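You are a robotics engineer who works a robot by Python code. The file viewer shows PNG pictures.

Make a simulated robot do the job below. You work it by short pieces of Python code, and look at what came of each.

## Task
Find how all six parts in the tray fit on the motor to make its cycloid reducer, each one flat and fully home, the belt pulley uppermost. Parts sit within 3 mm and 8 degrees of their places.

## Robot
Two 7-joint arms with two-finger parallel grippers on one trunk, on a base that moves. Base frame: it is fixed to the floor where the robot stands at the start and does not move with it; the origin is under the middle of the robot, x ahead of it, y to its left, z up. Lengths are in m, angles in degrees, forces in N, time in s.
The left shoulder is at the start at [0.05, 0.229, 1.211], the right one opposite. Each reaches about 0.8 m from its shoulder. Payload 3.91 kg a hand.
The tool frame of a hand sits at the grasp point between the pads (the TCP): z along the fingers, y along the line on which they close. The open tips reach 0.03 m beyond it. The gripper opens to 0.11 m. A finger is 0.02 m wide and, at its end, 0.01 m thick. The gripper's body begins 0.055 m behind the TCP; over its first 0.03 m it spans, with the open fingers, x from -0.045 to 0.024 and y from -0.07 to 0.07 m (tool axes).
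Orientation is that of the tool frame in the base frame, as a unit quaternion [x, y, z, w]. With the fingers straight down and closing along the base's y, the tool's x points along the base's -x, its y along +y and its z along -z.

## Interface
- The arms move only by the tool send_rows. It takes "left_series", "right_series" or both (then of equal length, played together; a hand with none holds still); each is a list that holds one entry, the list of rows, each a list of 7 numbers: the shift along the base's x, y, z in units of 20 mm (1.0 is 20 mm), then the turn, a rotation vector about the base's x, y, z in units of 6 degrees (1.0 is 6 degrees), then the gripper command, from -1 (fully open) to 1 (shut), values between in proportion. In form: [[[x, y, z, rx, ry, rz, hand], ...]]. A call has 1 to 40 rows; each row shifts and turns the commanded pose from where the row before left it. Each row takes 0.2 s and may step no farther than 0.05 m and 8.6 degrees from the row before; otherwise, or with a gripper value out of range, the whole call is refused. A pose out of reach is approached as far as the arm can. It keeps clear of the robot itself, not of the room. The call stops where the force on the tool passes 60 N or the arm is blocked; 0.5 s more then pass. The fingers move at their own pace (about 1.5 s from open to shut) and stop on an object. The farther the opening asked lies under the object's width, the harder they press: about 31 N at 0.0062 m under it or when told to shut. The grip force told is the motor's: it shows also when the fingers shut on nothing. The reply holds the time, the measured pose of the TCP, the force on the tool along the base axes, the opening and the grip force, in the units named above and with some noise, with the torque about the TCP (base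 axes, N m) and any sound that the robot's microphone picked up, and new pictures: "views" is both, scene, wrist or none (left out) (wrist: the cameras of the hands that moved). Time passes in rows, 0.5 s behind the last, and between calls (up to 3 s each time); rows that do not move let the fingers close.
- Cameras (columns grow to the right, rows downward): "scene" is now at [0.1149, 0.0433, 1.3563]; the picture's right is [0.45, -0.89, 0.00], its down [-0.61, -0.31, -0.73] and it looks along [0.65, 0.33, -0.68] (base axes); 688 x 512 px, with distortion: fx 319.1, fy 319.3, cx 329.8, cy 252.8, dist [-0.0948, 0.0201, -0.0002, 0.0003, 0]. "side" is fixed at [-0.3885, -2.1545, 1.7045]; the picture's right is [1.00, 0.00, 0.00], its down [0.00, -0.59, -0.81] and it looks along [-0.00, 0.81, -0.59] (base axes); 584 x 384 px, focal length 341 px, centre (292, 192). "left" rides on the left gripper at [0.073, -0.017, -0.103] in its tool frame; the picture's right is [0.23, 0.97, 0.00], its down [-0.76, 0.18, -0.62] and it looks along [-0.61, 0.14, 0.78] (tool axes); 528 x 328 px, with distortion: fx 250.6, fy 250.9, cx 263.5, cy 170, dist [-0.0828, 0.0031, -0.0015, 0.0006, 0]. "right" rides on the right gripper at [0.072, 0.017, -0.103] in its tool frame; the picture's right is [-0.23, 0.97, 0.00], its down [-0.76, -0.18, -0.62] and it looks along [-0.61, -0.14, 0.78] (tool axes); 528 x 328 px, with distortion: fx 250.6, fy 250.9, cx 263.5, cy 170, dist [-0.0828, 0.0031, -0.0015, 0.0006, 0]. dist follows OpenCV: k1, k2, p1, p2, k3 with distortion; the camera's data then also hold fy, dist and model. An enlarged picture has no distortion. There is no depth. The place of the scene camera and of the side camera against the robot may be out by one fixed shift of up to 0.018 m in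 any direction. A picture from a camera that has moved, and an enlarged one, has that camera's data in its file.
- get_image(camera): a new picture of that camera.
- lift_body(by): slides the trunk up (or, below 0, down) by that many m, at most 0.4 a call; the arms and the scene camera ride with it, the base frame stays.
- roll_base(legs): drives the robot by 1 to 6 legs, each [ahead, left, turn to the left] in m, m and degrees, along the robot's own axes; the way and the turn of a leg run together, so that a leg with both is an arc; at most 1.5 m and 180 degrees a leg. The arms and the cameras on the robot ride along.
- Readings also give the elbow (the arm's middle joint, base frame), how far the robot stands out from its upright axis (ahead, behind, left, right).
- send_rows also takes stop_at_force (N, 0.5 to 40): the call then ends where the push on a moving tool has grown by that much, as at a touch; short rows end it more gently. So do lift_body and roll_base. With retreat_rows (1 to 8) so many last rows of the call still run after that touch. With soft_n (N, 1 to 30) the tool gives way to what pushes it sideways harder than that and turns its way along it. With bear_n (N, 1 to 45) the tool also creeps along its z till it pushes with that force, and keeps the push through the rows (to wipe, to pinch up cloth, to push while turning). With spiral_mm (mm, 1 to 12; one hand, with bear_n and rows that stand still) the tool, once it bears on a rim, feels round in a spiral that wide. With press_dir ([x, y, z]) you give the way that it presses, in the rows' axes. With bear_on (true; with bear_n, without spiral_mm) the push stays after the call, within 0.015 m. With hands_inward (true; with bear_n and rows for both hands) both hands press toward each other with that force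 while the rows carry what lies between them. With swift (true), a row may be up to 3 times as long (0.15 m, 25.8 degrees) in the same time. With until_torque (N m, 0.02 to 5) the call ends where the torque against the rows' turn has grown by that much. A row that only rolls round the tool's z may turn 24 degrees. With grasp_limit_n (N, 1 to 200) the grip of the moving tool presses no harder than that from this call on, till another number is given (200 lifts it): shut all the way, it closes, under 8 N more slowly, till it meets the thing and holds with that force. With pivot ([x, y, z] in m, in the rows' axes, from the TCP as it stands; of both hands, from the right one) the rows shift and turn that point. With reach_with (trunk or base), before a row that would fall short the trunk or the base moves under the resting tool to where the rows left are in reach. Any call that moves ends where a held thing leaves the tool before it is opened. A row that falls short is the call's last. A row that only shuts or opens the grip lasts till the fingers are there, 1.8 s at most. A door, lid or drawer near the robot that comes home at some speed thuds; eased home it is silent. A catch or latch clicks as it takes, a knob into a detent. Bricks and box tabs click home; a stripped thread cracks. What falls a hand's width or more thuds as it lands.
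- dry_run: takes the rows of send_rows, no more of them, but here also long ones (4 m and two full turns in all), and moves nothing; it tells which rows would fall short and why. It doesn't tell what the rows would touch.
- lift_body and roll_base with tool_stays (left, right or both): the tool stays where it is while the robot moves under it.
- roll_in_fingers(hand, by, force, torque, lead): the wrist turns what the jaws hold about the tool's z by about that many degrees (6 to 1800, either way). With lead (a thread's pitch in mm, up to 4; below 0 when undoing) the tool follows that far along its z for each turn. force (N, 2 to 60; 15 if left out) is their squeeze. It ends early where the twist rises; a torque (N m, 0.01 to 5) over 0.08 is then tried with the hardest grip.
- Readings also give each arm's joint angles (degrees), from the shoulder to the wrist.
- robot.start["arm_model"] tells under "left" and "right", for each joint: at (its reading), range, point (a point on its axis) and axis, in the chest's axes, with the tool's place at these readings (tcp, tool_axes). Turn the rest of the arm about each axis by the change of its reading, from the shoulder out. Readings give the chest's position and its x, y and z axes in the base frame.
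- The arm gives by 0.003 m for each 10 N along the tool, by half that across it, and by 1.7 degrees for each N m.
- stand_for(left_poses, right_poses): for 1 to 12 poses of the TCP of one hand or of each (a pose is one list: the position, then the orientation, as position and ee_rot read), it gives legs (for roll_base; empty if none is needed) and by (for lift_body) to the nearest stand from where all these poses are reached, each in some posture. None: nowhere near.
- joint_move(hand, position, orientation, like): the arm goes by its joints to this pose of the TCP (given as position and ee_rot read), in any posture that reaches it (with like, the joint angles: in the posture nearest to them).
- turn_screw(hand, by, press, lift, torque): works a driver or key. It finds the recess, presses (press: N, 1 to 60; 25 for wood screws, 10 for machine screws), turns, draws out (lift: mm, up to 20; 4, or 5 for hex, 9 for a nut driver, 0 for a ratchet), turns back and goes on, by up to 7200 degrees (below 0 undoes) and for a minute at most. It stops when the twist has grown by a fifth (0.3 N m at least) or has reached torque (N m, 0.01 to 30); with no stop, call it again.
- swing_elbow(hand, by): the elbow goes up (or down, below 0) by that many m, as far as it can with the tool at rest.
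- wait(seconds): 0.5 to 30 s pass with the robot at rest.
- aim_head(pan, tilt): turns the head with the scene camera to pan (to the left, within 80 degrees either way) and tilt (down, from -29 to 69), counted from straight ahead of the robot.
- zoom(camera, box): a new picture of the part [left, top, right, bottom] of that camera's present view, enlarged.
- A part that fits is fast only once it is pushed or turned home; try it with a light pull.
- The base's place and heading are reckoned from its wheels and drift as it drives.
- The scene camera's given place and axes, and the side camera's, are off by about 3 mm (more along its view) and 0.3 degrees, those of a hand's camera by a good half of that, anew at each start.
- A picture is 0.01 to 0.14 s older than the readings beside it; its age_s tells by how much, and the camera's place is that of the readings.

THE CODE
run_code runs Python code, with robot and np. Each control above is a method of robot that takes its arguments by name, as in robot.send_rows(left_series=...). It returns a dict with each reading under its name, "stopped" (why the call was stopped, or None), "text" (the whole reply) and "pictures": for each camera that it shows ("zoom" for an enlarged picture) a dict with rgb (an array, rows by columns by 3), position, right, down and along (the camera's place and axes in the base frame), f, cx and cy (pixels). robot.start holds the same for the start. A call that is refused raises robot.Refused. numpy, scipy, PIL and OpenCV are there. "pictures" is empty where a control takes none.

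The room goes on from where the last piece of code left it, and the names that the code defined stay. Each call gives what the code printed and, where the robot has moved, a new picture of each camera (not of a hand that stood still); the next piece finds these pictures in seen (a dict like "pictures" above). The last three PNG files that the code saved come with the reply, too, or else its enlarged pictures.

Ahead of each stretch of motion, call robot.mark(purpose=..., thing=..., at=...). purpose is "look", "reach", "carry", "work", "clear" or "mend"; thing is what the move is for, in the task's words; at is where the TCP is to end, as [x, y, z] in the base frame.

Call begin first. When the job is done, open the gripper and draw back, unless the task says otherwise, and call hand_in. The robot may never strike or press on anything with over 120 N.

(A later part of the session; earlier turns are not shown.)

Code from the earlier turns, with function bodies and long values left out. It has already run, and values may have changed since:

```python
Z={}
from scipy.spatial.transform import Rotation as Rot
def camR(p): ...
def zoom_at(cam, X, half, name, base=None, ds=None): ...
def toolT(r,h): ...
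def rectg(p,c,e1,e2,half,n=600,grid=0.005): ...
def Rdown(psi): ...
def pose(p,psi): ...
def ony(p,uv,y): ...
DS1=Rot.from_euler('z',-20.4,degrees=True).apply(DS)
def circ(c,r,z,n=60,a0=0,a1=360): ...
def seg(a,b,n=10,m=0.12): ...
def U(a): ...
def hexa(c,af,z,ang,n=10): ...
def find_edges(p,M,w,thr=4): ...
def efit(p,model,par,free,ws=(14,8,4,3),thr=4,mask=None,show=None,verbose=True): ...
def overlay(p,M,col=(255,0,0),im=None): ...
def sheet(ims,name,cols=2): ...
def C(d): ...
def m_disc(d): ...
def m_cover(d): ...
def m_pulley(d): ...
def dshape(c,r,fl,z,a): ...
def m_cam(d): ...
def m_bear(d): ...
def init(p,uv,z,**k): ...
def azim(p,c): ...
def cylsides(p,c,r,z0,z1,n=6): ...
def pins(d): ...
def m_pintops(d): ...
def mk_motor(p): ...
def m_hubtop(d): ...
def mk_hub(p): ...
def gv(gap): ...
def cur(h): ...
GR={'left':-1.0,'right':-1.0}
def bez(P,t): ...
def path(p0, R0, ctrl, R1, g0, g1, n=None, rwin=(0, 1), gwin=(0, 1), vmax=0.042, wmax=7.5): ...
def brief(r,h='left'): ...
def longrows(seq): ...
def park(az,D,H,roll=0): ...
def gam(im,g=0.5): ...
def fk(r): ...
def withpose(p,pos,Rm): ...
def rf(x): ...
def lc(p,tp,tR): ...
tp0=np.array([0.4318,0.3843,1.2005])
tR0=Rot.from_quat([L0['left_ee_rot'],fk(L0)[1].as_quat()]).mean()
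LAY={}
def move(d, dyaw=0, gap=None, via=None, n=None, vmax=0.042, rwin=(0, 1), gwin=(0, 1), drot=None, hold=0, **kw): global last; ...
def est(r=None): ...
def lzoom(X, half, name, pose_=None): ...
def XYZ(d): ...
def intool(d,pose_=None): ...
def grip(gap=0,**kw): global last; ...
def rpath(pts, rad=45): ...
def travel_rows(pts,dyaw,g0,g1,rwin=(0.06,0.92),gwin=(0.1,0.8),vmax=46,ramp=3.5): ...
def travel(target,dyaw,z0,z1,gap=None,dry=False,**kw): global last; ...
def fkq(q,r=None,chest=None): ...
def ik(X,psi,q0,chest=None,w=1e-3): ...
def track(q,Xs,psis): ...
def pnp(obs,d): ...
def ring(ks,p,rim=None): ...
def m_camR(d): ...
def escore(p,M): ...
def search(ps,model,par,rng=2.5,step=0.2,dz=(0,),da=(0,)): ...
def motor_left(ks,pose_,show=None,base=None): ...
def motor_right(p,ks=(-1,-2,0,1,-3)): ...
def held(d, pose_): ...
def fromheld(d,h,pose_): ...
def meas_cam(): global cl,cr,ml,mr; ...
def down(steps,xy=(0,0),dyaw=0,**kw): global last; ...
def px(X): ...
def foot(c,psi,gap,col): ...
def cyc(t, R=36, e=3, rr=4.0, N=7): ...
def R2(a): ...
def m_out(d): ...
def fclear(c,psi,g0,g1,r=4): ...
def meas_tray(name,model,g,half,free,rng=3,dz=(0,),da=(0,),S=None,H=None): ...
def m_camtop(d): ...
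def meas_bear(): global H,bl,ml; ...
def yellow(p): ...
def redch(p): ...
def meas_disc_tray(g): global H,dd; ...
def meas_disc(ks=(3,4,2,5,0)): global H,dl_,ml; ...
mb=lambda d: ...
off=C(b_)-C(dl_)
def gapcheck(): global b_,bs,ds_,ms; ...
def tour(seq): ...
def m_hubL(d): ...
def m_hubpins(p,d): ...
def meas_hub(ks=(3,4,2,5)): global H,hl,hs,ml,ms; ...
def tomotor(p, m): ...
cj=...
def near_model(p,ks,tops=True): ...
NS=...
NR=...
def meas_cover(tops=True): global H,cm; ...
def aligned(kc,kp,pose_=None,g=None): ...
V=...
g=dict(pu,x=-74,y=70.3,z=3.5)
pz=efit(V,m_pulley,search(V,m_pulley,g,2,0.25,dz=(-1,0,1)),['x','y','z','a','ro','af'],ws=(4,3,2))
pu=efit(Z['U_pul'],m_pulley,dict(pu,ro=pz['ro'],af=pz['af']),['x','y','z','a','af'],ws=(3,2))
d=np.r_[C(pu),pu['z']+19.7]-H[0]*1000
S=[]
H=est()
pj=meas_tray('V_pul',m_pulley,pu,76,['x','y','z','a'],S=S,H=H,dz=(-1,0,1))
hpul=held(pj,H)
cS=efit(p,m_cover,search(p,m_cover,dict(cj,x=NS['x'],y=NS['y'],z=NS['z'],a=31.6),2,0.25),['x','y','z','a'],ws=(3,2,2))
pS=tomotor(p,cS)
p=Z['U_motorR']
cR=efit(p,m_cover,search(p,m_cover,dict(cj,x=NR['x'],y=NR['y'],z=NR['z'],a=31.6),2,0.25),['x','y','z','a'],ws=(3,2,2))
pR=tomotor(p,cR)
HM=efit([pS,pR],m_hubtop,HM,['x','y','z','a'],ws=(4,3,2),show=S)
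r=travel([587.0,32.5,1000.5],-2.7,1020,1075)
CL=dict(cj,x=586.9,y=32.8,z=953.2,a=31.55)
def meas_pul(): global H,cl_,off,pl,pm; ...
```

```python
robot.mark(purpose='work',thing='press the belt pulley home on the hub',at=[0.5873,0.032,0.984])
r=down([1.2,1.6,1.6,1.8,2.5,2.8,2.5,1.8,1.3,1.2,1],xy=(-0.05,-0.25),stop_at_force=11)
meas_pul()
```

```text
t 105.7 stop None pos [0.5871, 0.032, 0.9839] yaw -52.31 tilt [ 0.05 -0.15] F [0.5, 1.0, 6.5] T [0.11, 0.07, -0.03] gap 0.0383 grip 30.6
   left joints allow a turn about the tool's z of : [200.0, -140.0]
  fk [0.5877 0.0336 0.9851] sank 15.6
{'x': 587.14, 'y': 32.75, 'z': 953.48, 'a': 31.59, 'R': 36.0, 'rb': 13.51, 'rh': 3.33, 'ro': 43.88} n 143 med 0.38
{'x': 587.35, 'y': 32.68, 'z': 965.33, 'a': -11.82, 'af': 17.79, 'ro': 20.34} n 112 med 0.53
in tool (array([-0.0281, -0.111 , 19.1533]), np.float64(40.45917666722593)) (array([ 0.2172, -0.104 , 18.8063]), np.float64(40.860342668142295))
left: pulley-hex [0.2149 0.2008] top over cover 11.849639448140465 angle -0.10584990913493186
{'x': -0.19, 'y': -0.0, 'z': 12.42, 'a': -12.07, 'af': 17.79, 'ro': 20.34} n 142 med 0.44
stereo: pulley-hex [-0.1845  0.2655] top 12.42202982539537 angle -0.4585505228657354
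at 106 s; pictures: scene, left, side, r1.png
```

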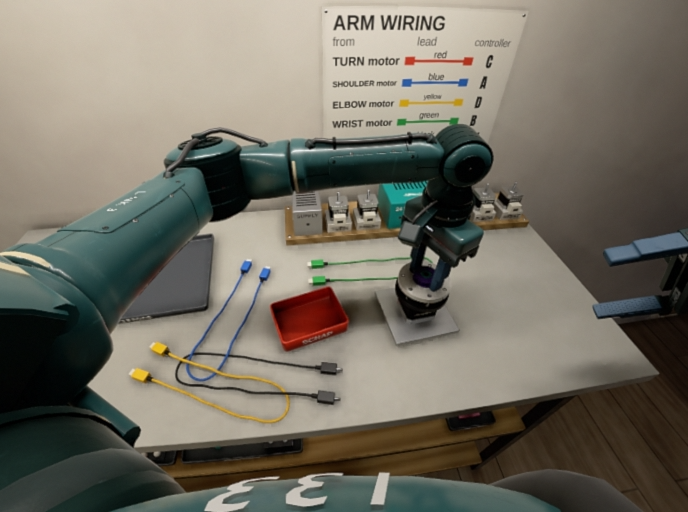

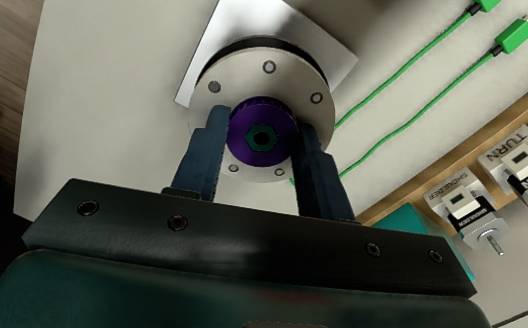

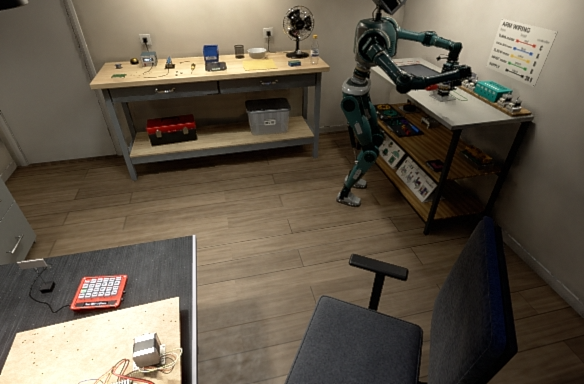

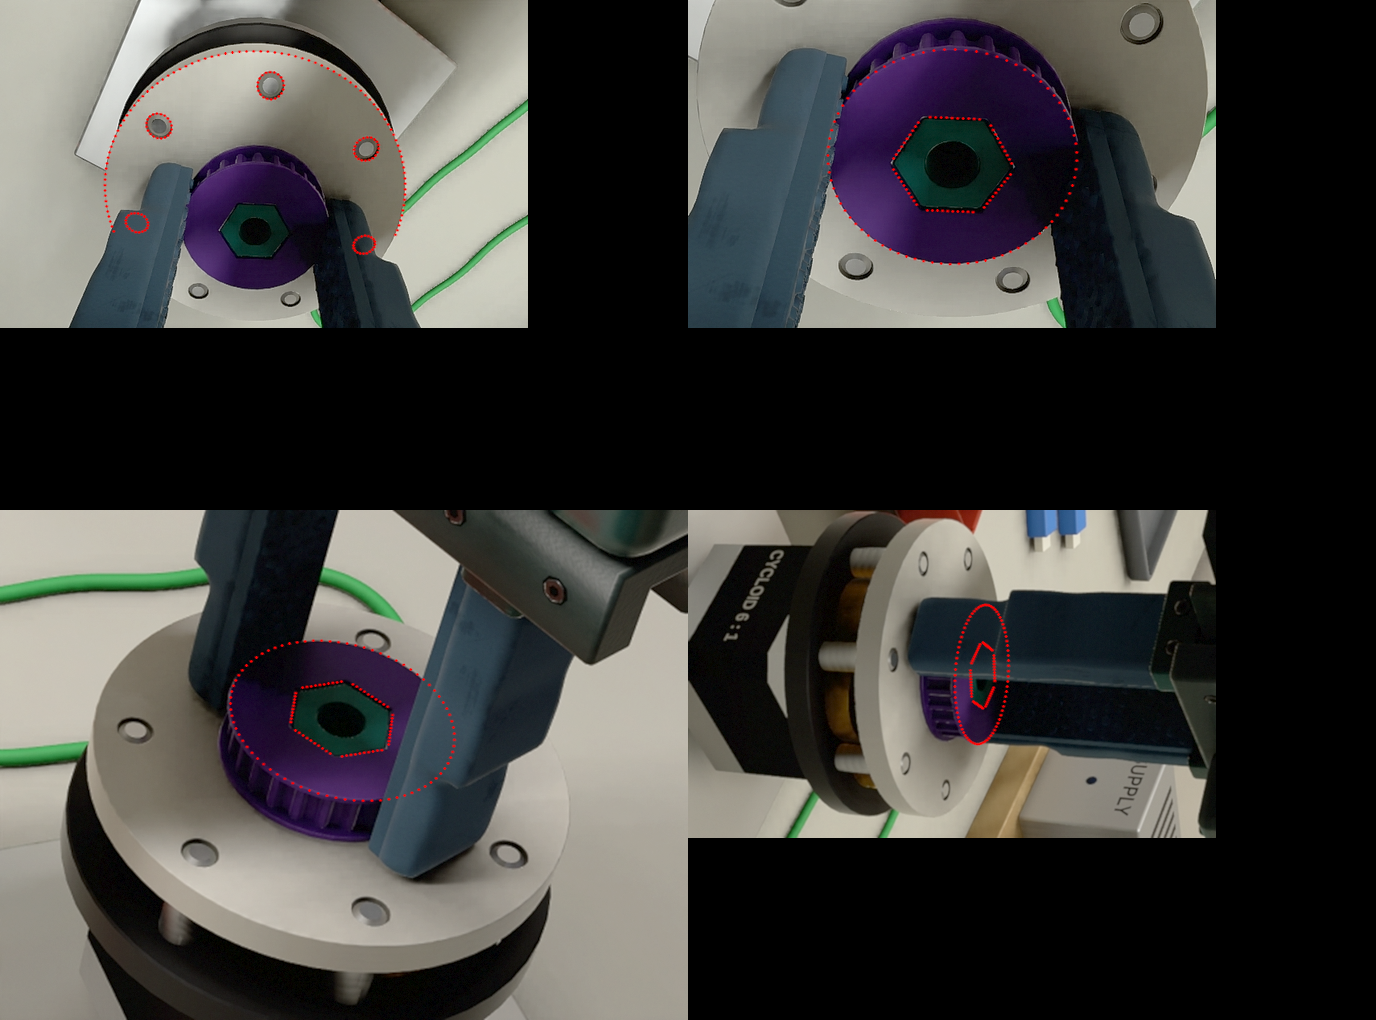

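```python
r=down([1.5,1.5,1.2,0,0],stop_at_force=16)
meas_pul()
p=lzoom(XYZ(pl),44,'X_hex',H); q=zoom_at('scene',[0.585,0.032,0.964],18,'X_S',ds=DS1); w=zoom_at('right',[0.583,0.031,0.958],30,'X_R')
sheet([gam(p['rgb'],0.5),gam(w['rgb'],0.6),gam(q['rgb'],0.6)],'r2.png')
```

```text
t 106.9 stop None pos [0.5871, 0.0319, 0.9838] yaw -52.31 tilt [ 0.1  -0.05] F [-0.5, 2.5, 15.2] T [0.17, 0.1, -0.02] gap 0.0383 grip 31.2
   left_mean force : [-1.08, 2.88, 14.85]
   right_mean force : [-0.26, -0.29, -0.09]
   left joints allow a turn about the tool's z of : [200.0, -140.0]
  fk [0.5874 0.0329 0.9859] sank -0.4
{'x': 587.0, 'y': 32.46, 'z': 953.85, 'a': 31.51, 'R': 36.0, 'rb': 13.51, 'rh': 3.33, 'ro': 43.88} n 144 med 0.44
{'x': 587.25, 'y': 32.32, 'z': 965.69, 'a': -10.08, 'af': 17.79, 'ro': 20.34} n 116 med 0.52
in tool (array([-0.0412, -0.0625, 19.1527]), np.float64(42.239546615132525)) (array([ 0.2172, -0.104 , 18.8063]), np.float64(40.860342668142295))
left: pulley-hex [0.262  0.1355] top over cover 11.837646895416924 angle 1.7156788557307294
{'x': -0.06, 'y': -0.12, 'z': 12.31, 'a': -11.44, 'af': 17.79, 'ro': 20.34} n 145 med 0.49
stereo: pulley-hex [-0.0556  0.1514] top 12.30955054291537 angle 0.1698922936050451
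at 107 s; pictures: scene, side, r1.png, r2.png
```

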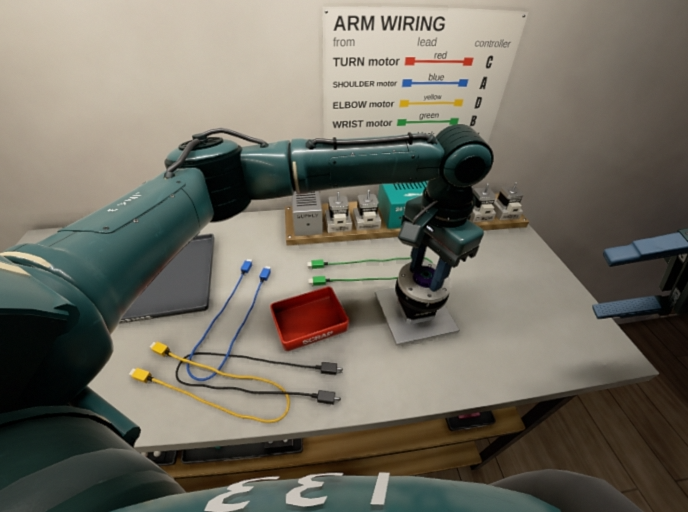

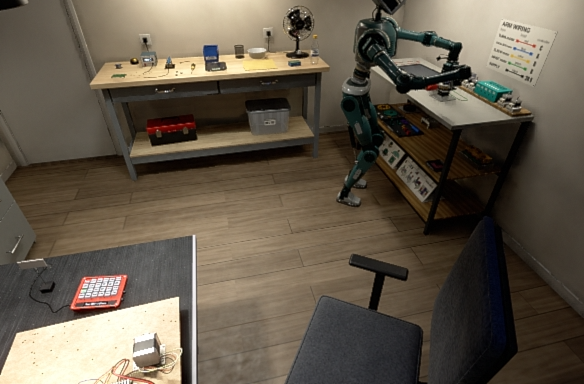

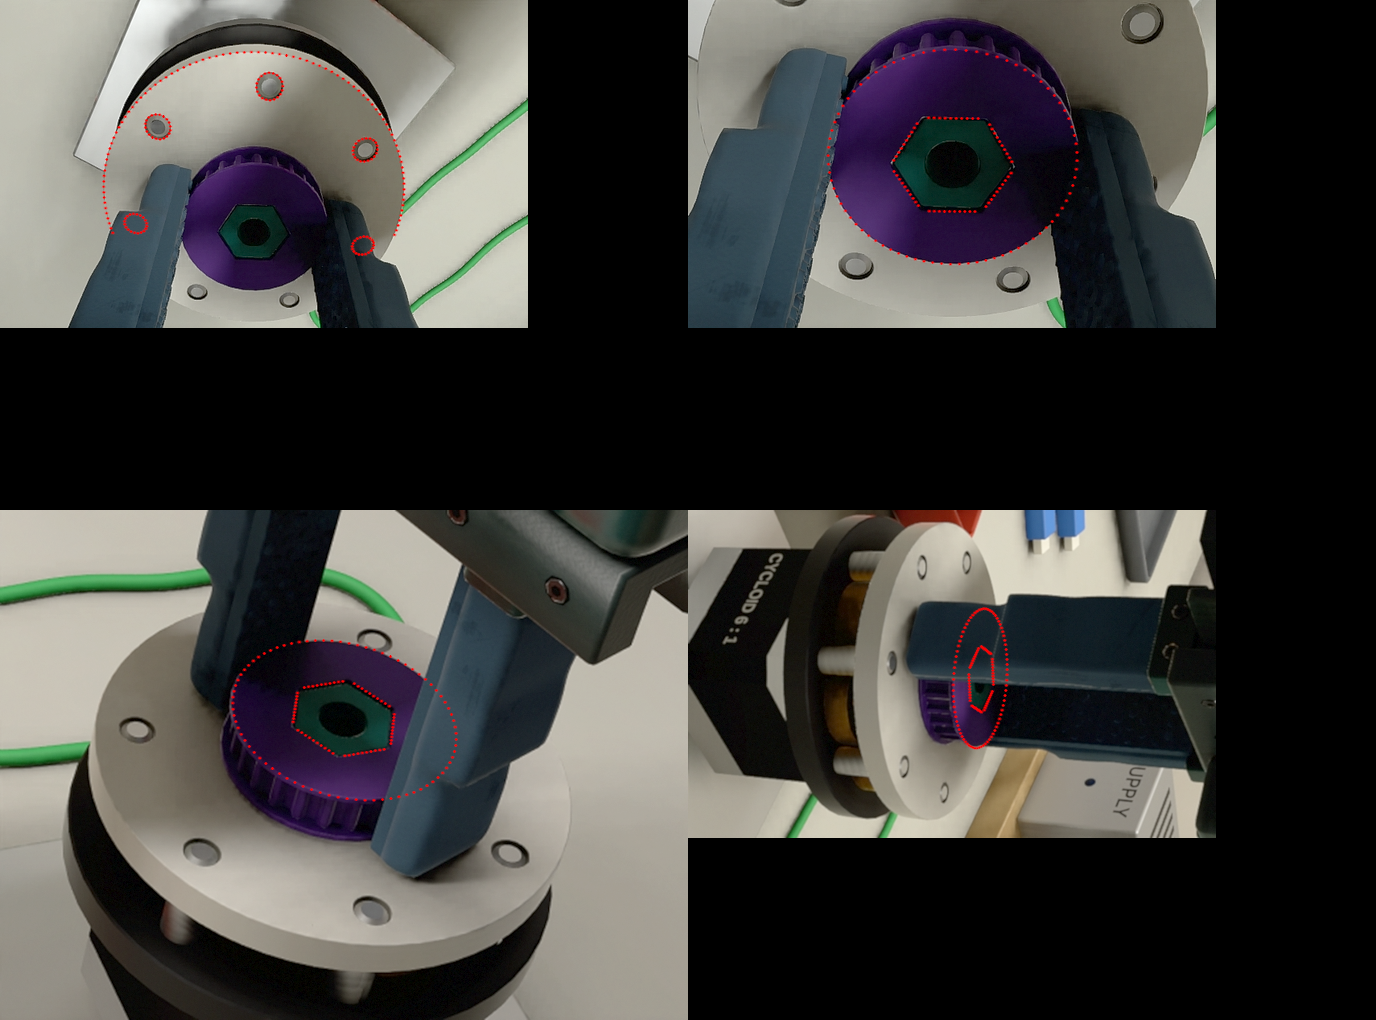

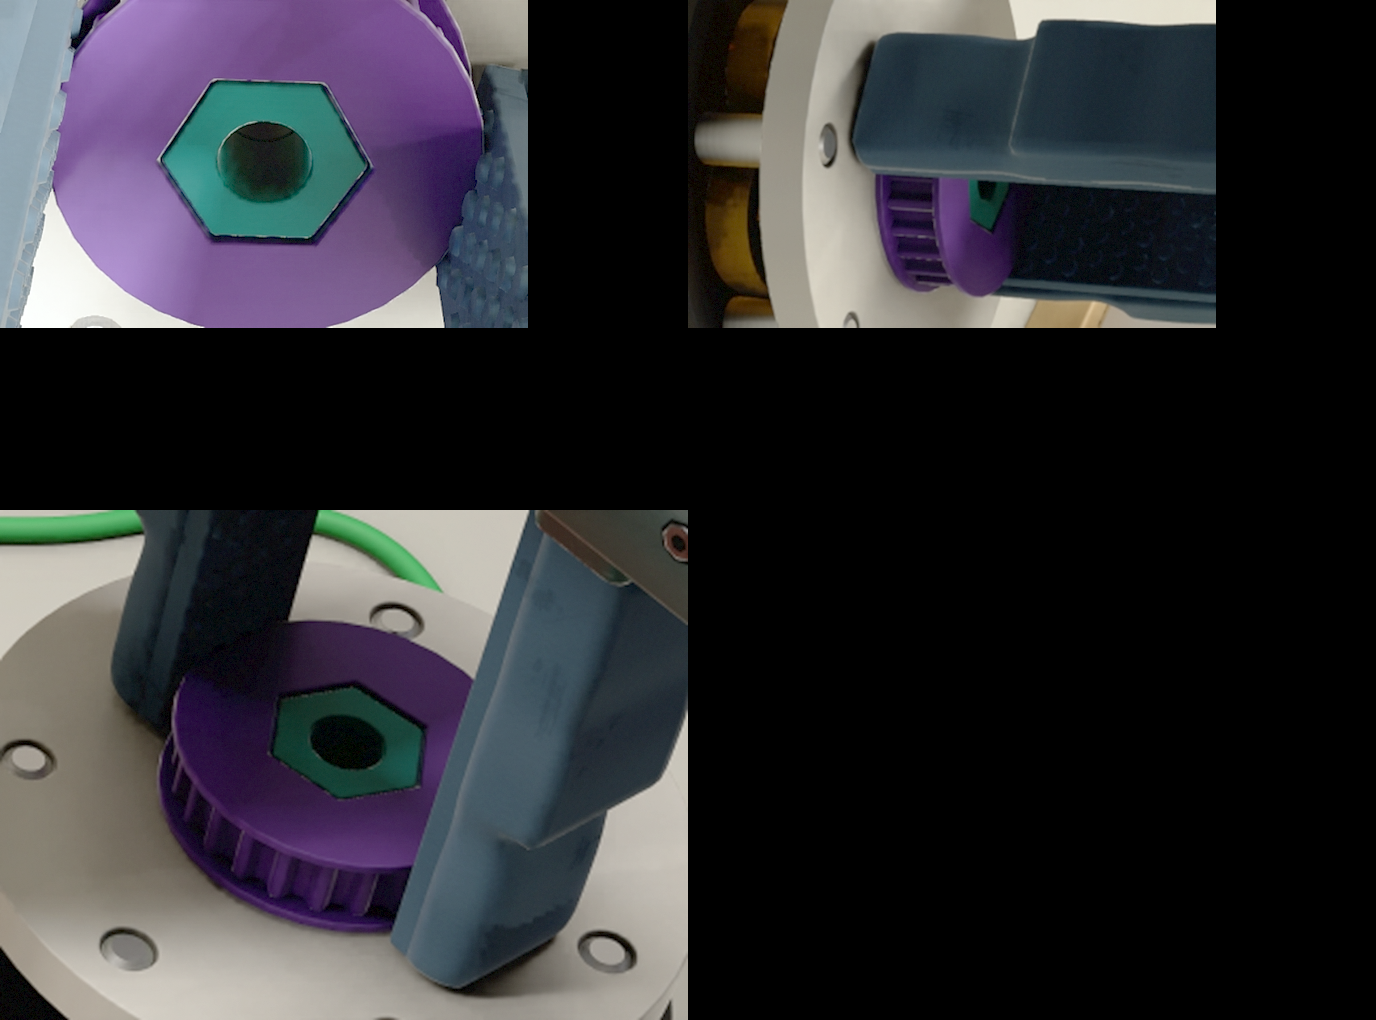

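```python
robot.mark(purpose='work',thing='light pull on the belt pulley',at=[0.587,0.032,0.986])
r=down([-2.5,-3,-2.5,-1.3,0,0,0])
meas_pul()
p=lzoom(XYZ(pl),44,'X_hex',H); q=zoom_at('scene',[0.585,0.032,0.964],18,'X_S',ds=DS1); w=zoom_at('right',[0.583,0.031,0.958],30,'X_R')
sheet([gam(p['rgb'],0.5),gam(w['rgb'],0.6),gam(q['rgb'],0.6)],'r1.png')
```

```text
t 108.4 stop None pos [0.5868, 0.0322, 0.9861] yaw -52.31 tilt [ 0.05 -0.15] F [-0.3, -0.3, -0.2] T [-0.01, 0.02, -0.03] gap 0.0383 grip 31.3
   left_mean force : [-0.31, 0.06, -0.22]
   right_mean force : [0.1, 0.16, -0.02]
   left joints allow a turn about the tool's z of : [200.0, -140.0]
  fk [0.586  0.0324 0.9859] sank -1.2
{'x': 586.04, 'y': 32.23, 'z': 953.87, 'a': 31.51, 'R': 36.0, 'rb': 13.51, 'rh': 3.33, 'ro': 43.88} n 149 med 0.44
{'x': 586.28, 'y': 32.22, 'z': 966.94, 'a': -12.56, 'af': 17.79, 'ro': 20.34} n 114 med 0.43
in tool (array([ 0.0574, -0.1323, 19.0548]), np.float64(39.74786449848324)) (array([ 0.2172, -0.104 , 18.8063]), np.float64(40.860342668142295))
left: pulley-hex [0.2464 0.2619] top over cover 13.071029275422575 angle -0.7735538389770795
{'x': -0.08, 'y': -0.01, 'z': 13.51, 'a': -11.14, 'af': 17.79, 'ro': 20.34} n 147 med 0.44
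stereo: pulley-hex [-0.0675  0.2535] top 13.513278363491342 angle 0.46840508800444525
at 108 s; pictures: scene, side, r1.png
```

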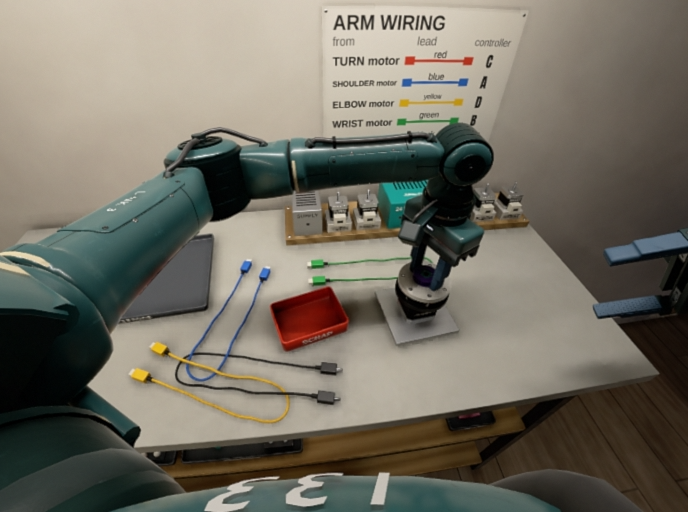

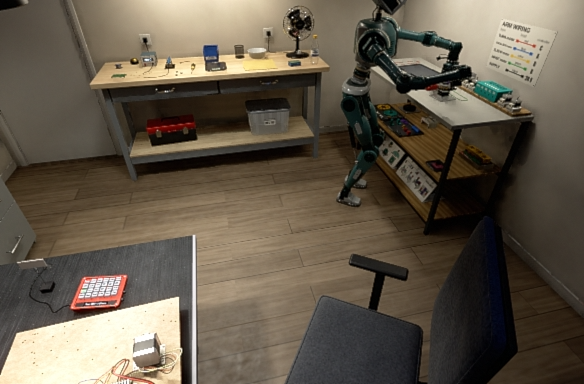

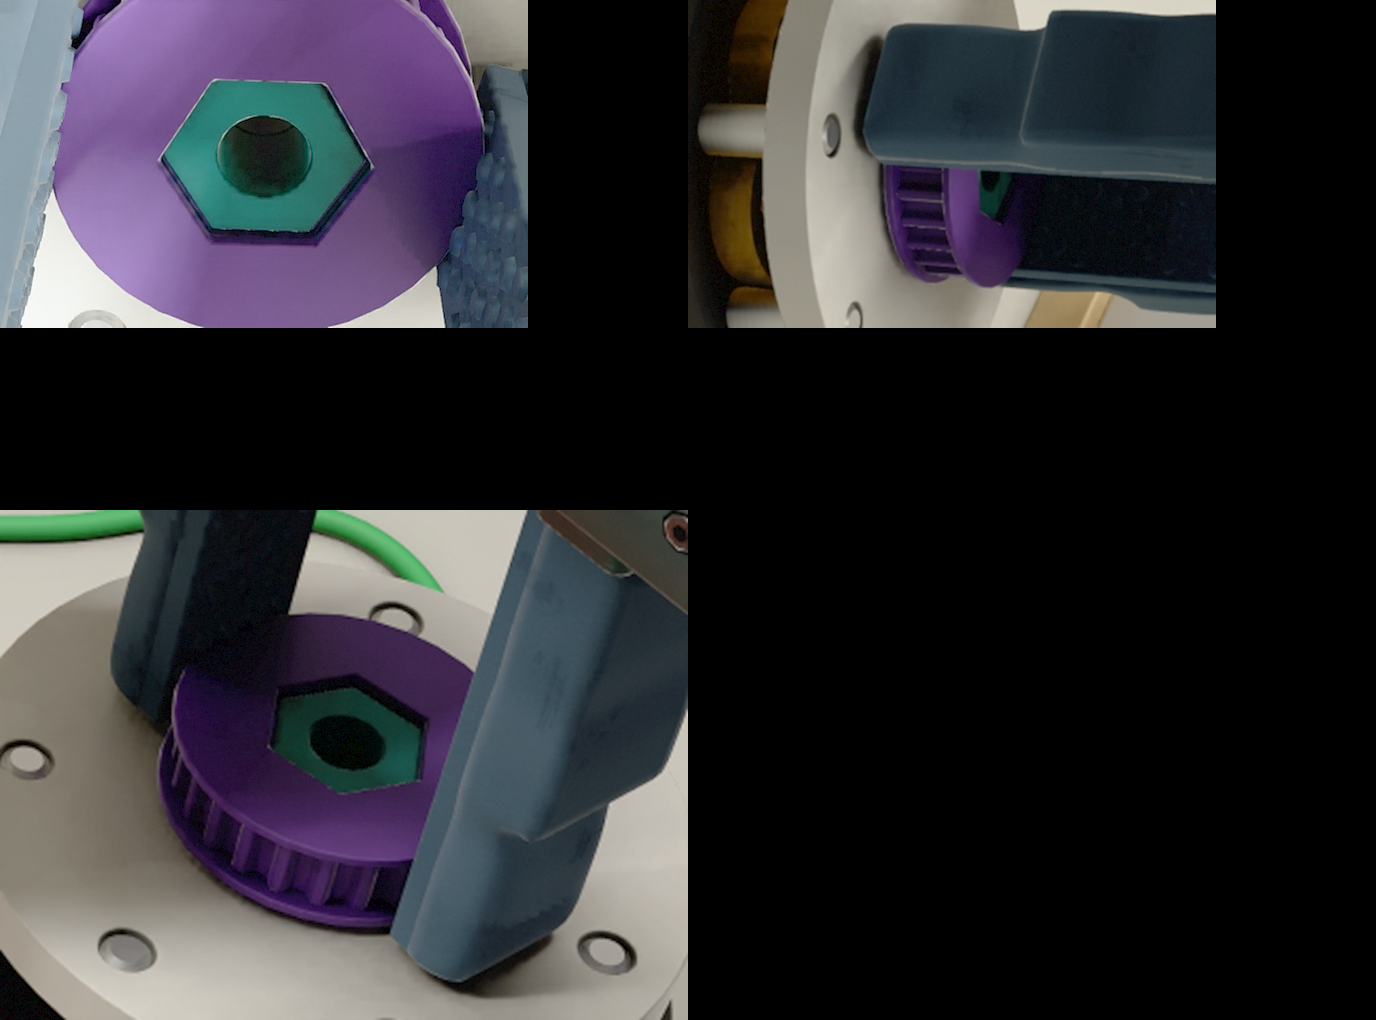

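```python
robot.mark(purpose='mend',thing='belt pulley: grip higher and press home',at=[0.587,0.032,0.986])
grip(46)
pj0=dict(pj); hp0=hpul
H=est(); S=[]; g=fromheld(pj,hpul,H); g['z']-=1.4
pj=meas_tray('Y_pul',m_pulley,g,76,['x','y','z','a'],S=S,H=H,rng=1,dz=(-1,0,1,1.5)); hpul=held(pj,H)
meas_pul()
GR['left']=1.0
last=robot.send_rows(left_series=[[[0,0,0.7/20,0,0,0,gv(0.046)],[0,0,0,0,0,0,1]]]); brief(last)
H=est(); pj=meas_tray('Y_pul',m_pulley,pj,76,['x','y','z','a'],S=S,H=H,rng=1.5,dz=(-1,0,1)); hpul=held(pj,H)
robot.mark(purpose='work',thing='press the belt pulley home on the hub',at=[0.587,0.032,0.986])
r=down([1.5,2,2,2,1.5,0,0],stop_at_force=24)
meas_pul()
p=lzoom(XYZ(pl),44,'X_hex',H); q=zoom_at('scene',[0.585,0.032,0.964],18,'X_S',ds=DS1); w=zoom_at('right',[0.583,0.031,0.958],30,'X_R')
sheet([gam(p['rgb'],0.5),gam(w['rgb'],0.6),gam(q['rgb'],0.6)],'r1.png')
```

```text
t 109.0 stop None pos [0.5868, 0.0322, 0.9862] yaw -52.31 tilt [ 0.05 -0.15] F [0.8, 1.2, -0.7] T [0.04, 0.01, -0.01] gap 0.0463 grip 0.0
   left_mean force : [0.08, -0.17, -0.15]
   right_mean force : [-0.23, 0.12, -0.21]
   left joints allow a turn about the tool's z of : [200.0, -140.0]
{'x': 586.15, 'y': 32.08, 'z': 965.75, 'a': -13.53, 'af': 17.79, 'ro': 20.34} n 127 med 0.48
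   in tool (array([ 0.0692, -0.2887, 20.2933]), np.float64(38.779929799124425))
{'x': 585.93, 'y': 32.13, 'z': 953.92, 'a': 31.46, 'R': 36.0, 'rb': 13.51, 'rh': 3.33, 'ro': 43.88} n 138 med 0.36
{'x': 586.22, 'y': 32.04, 'z': 965.63, 'a': -11.81, 'af': 17.79, 'ro': 20.34} n 128 med 0.57
in tool (array([-0.0135, -0.2583, 20.4129]), np.float64(40.50243404742796)) (array([ 0.0692, -0.2887, 20.2933]), np.float64(38.779929799124425))
left: pulley-hex [0.2954 0.1722] top over cover 11.714405553640063 angle 0.03217508527940538
{'x': -0.17, 'y': -0.12, 'z': 12.33, 'a': -11.45, 'af': 17.79, 'ro': 20.34} n 171 med 0.46
stereo: pulley-hex [-0.1578  0.1464] top 12.332356818824577 angle 0.16102841781261645
t 110.1 stop None pos [0.5878, 0.0328, 0.9869] yaw -52.31 tilt [ 0.05 -0.15] F [0.1, 0.4, -0.8] T [0.02, -0.03, -0.01] gap 0.0384 grip 30.9
   left joints allow a turn about the tool's z of : [200.0, -140.0]
{'x': 586.64, 'y': 32.48, 'z': 965.54, 'a': -11.14, 'af': 17.79, 'ro': 20.34} n 119 med 0.45
   in tool (array([-0.0055, -0.0797, 21.5659]), np.float64(41.15986216438958))
t 111.7 stop None pos [0.5877, 0.0327, 0.9866] yaw -52.31 tilt [ 0.16 -0.2 ] F [-0.9, 3.5, 15.4] T [0.14, 0.08, 0.02] gap 0.0384 grip 31.1
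   left_mean force : [-0.65, 2.18, 17.05]
   right_mean force : [-0.03, -0.26, -0.08]
   left joints allow a turn about the tool's z of : [200.0, -140.0]
  fk [0.5868 0.0315 0.9874] sank 0.1
{'x': 586.98, 'y': 32.1, 'z': 953.67, 'a': 31.59, 'R': 36.0, 'rb': 13.51, 'rh': 3.33, 'ro': 43.88} n 151 med 0.35
{'x': 587.2, 'y': 32.03, 'z': 965.54, 'a': -12.33, 'af': 17.79, 'ro': 20.34} n 113 med 0.55
in tool (array([ 0.082 , -0.1007, 21.4548]), np.float64(40.01060858583412)) (array([-0.0055, -0.0797, 21.5659]), np.float64(41.15986216438958))
left: pulley-hex [0.2225 0.1935] top over cover 11.872104693892425 angle -0.6148142873516207
{'x': -0.09, 'y': -0.02, 'z': 12.35, 'a': -11.95, 'af': 17.79, 'ro': 20.34} n 146 med 0.5
stereo: pulley-hex [-0.081   0.2441] top 12.348579880704776 angle -0.34446183551112597
at 112 s; pictures: scene, side, r1.png
```

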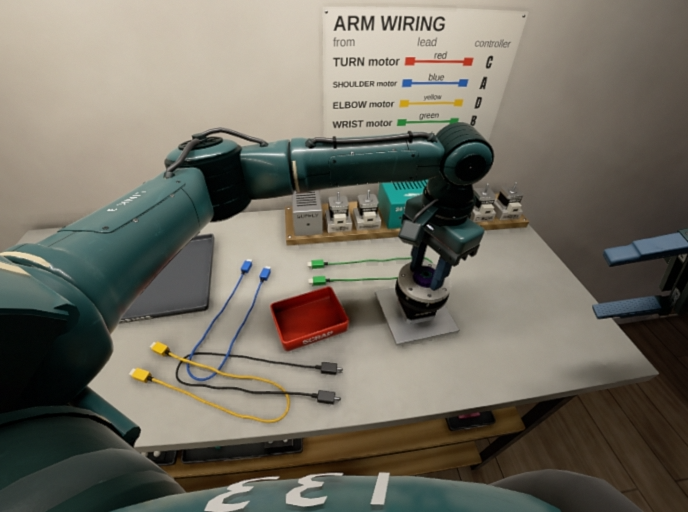

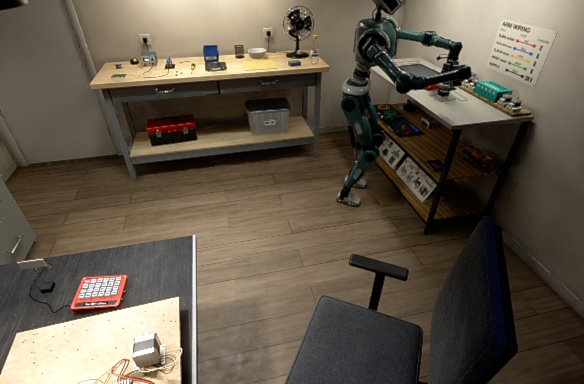

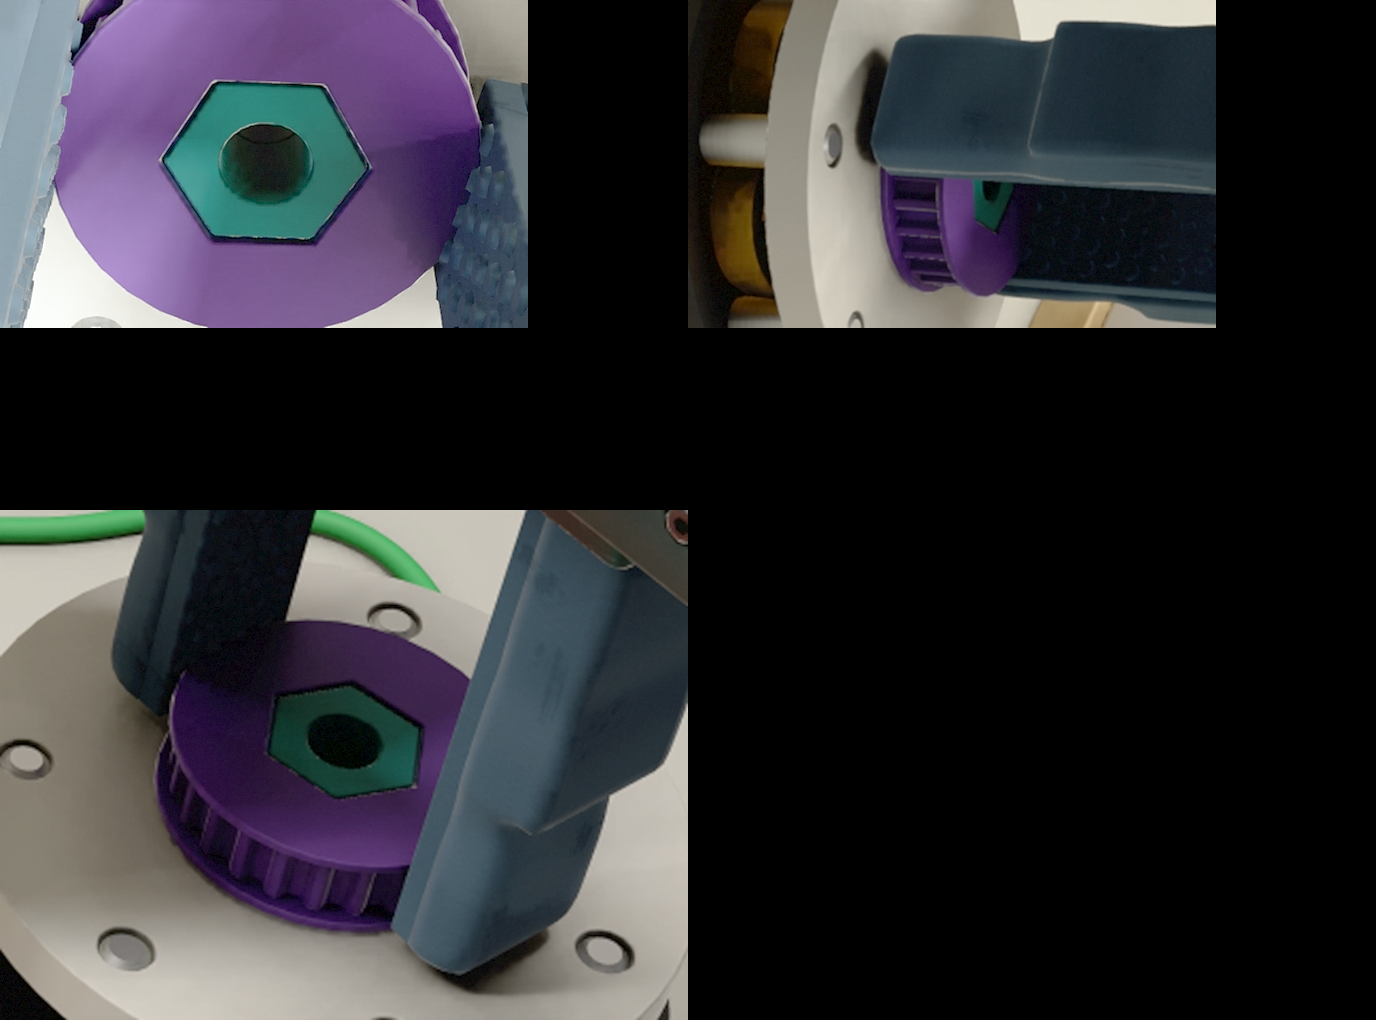

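```python
robot.mark(purpose='clear',thing='belt pulley',at=[0.54,0.17,1.10])
last=robot.send_rows(left_series=[[[0,0,4/20,0,0,0,1],[0,0,4/20,0,0,0,1],[0,0,0,0,0,0,gv(0.056)]]]); GR['left']=gv(0.056); brief(last)
move([-47,138,113],via=[[0,0,60],[0,0,100]],gap=80,gwin=(0.1,0.8))
S=[]
p=zoom_at('scene',[0.586,0.031,0.945],44,'END_S',ds=DS1); q=zoom_at('right',[0.584,0.031,0.948],56,'END_R')
V=[]
for im,N in ((p,cS),(q,cR)):
    mc=lambda d:m_cover(d)[60:]
    e=efit(im,mc,search(im,mc,N,3,0.25),['x','y','z','a'],ws=(3,2,2)); V.append(tomotor(im,e))
def tilted(model):
    def m(d):
        M=model(d); Rm=Rot.from_rotvec([d['tx'],d['ty'],0],degrees=True); return np.c_[Rm.apply(M[:,:3]-XYZ(d))+XYZ(d),Rm.apply(M[:,3:])]
    return m
pm=efit(V,tilted(m_pulley),dict(pm,tx=0,ty=0),['x','y','z','a','tx','ty'],ws=(3,2,2))
efit(V,lambda d:circ(C(d),d['rh'],d['z'],40),HM,['x','y','z'],ws=(3,2))
sheet([p['rgb'],np.ascontiguousarray(np.rot90(q['rgb']))],'r1.png')
```

```text
t 112.6 stop None pos [0.5868, 0.0327, 0.9848] yaw -52.31 tilt [ 0.1  -0.05] F [-0.2, -0.2, -0.6] T [-0.01, 0.02, 0.0] gap 0.0563 grip 0.1
   left joints allow a turn about the tool's z of : [200.0, -140.0]
t 115.0 stop None pos [0.5396, 0.1682, 1.0986] yaw -52.31 tilt [0.2  0.16] F [0.3, -1.1, -0.3] T [0.02, 0.01, -0.02] gap 0.081 grip 0.1
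   left joints allow a turn about the tool's z of : [200.0, -140.0]
  fk [0.5408 0.1699 1.0972] cmd [0.5401 0.1729 1.25  ] rows 9
{'x': 585.84, 'y': 32.04, 'z': 955.03, 'a': 31.68, 'R': 36.0, 'rb': 13.51, 'rh': 3.33, 'ro': 43.88} n 228 med 0.16
{'x': 584.32, 'y': 31.62, 'z': 952.05, 'a': 31.4, 'R': 36.0, 'rb': 13.51, 'rh': 3.33, 'ro': 43.88} n 182 med 0.33
{'x': 0.13, 'y': 0.13, 'z': 12.28, 'a': -11.38, 'af': 17.79, 'ro': 20.34, 'tx': -0.0, 'ty': 0.17} n 279 med 0.23
{'x': 0.19, 'y': 0.15, 'z': 11.91, 'rh': 4.43, 'af': 16.81, 'a': -71.61, 'rf': 30.36, 'hf': 21.1, 'hg': 25.62, 'rb': 12.92, 'hb': 11.67} n 80 med 0.31
at 115 s; pictures: scene, left, side, r1.png
```

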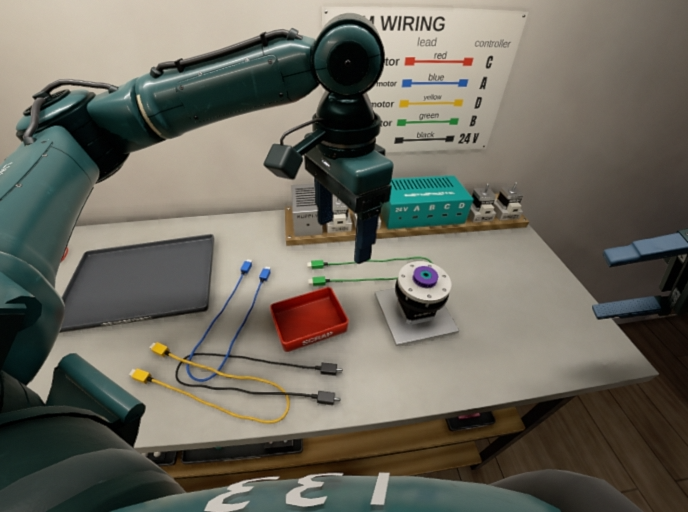

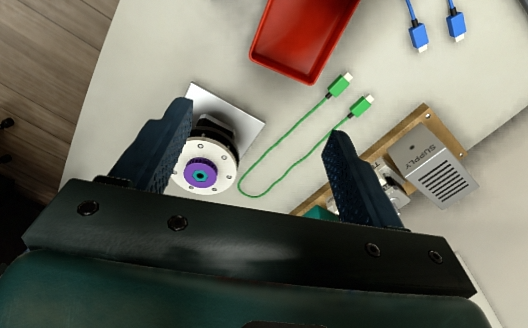

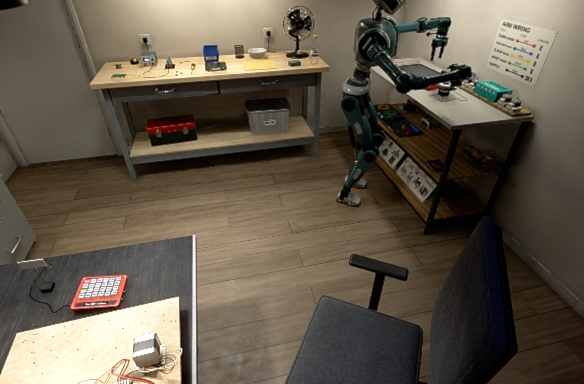

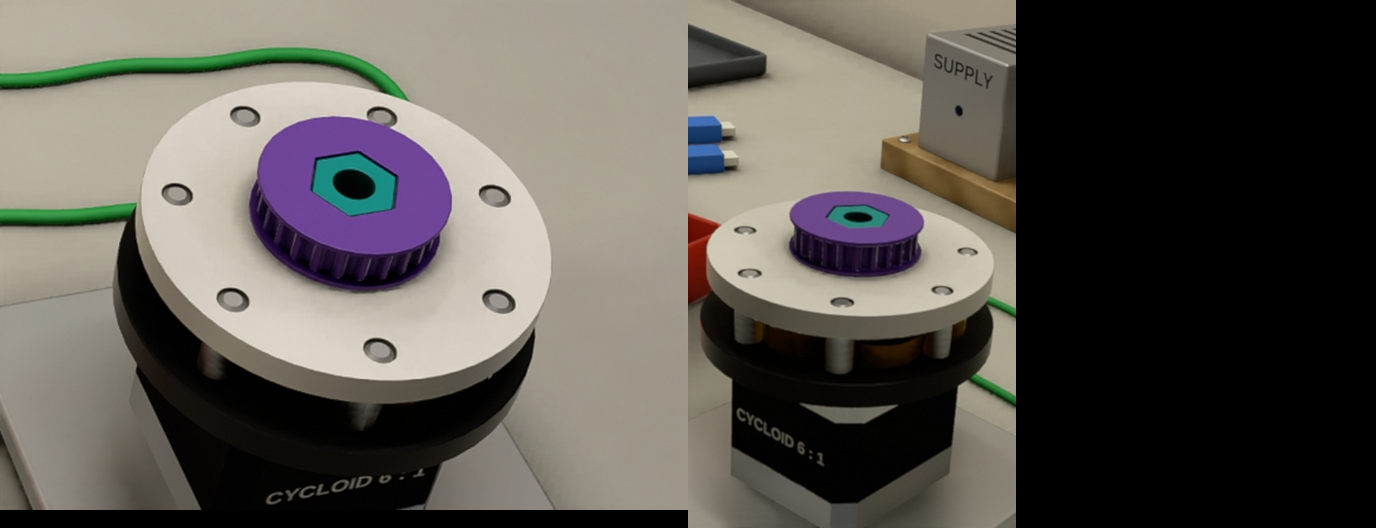

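Request:
hand_in()

```text
Handed in.
```

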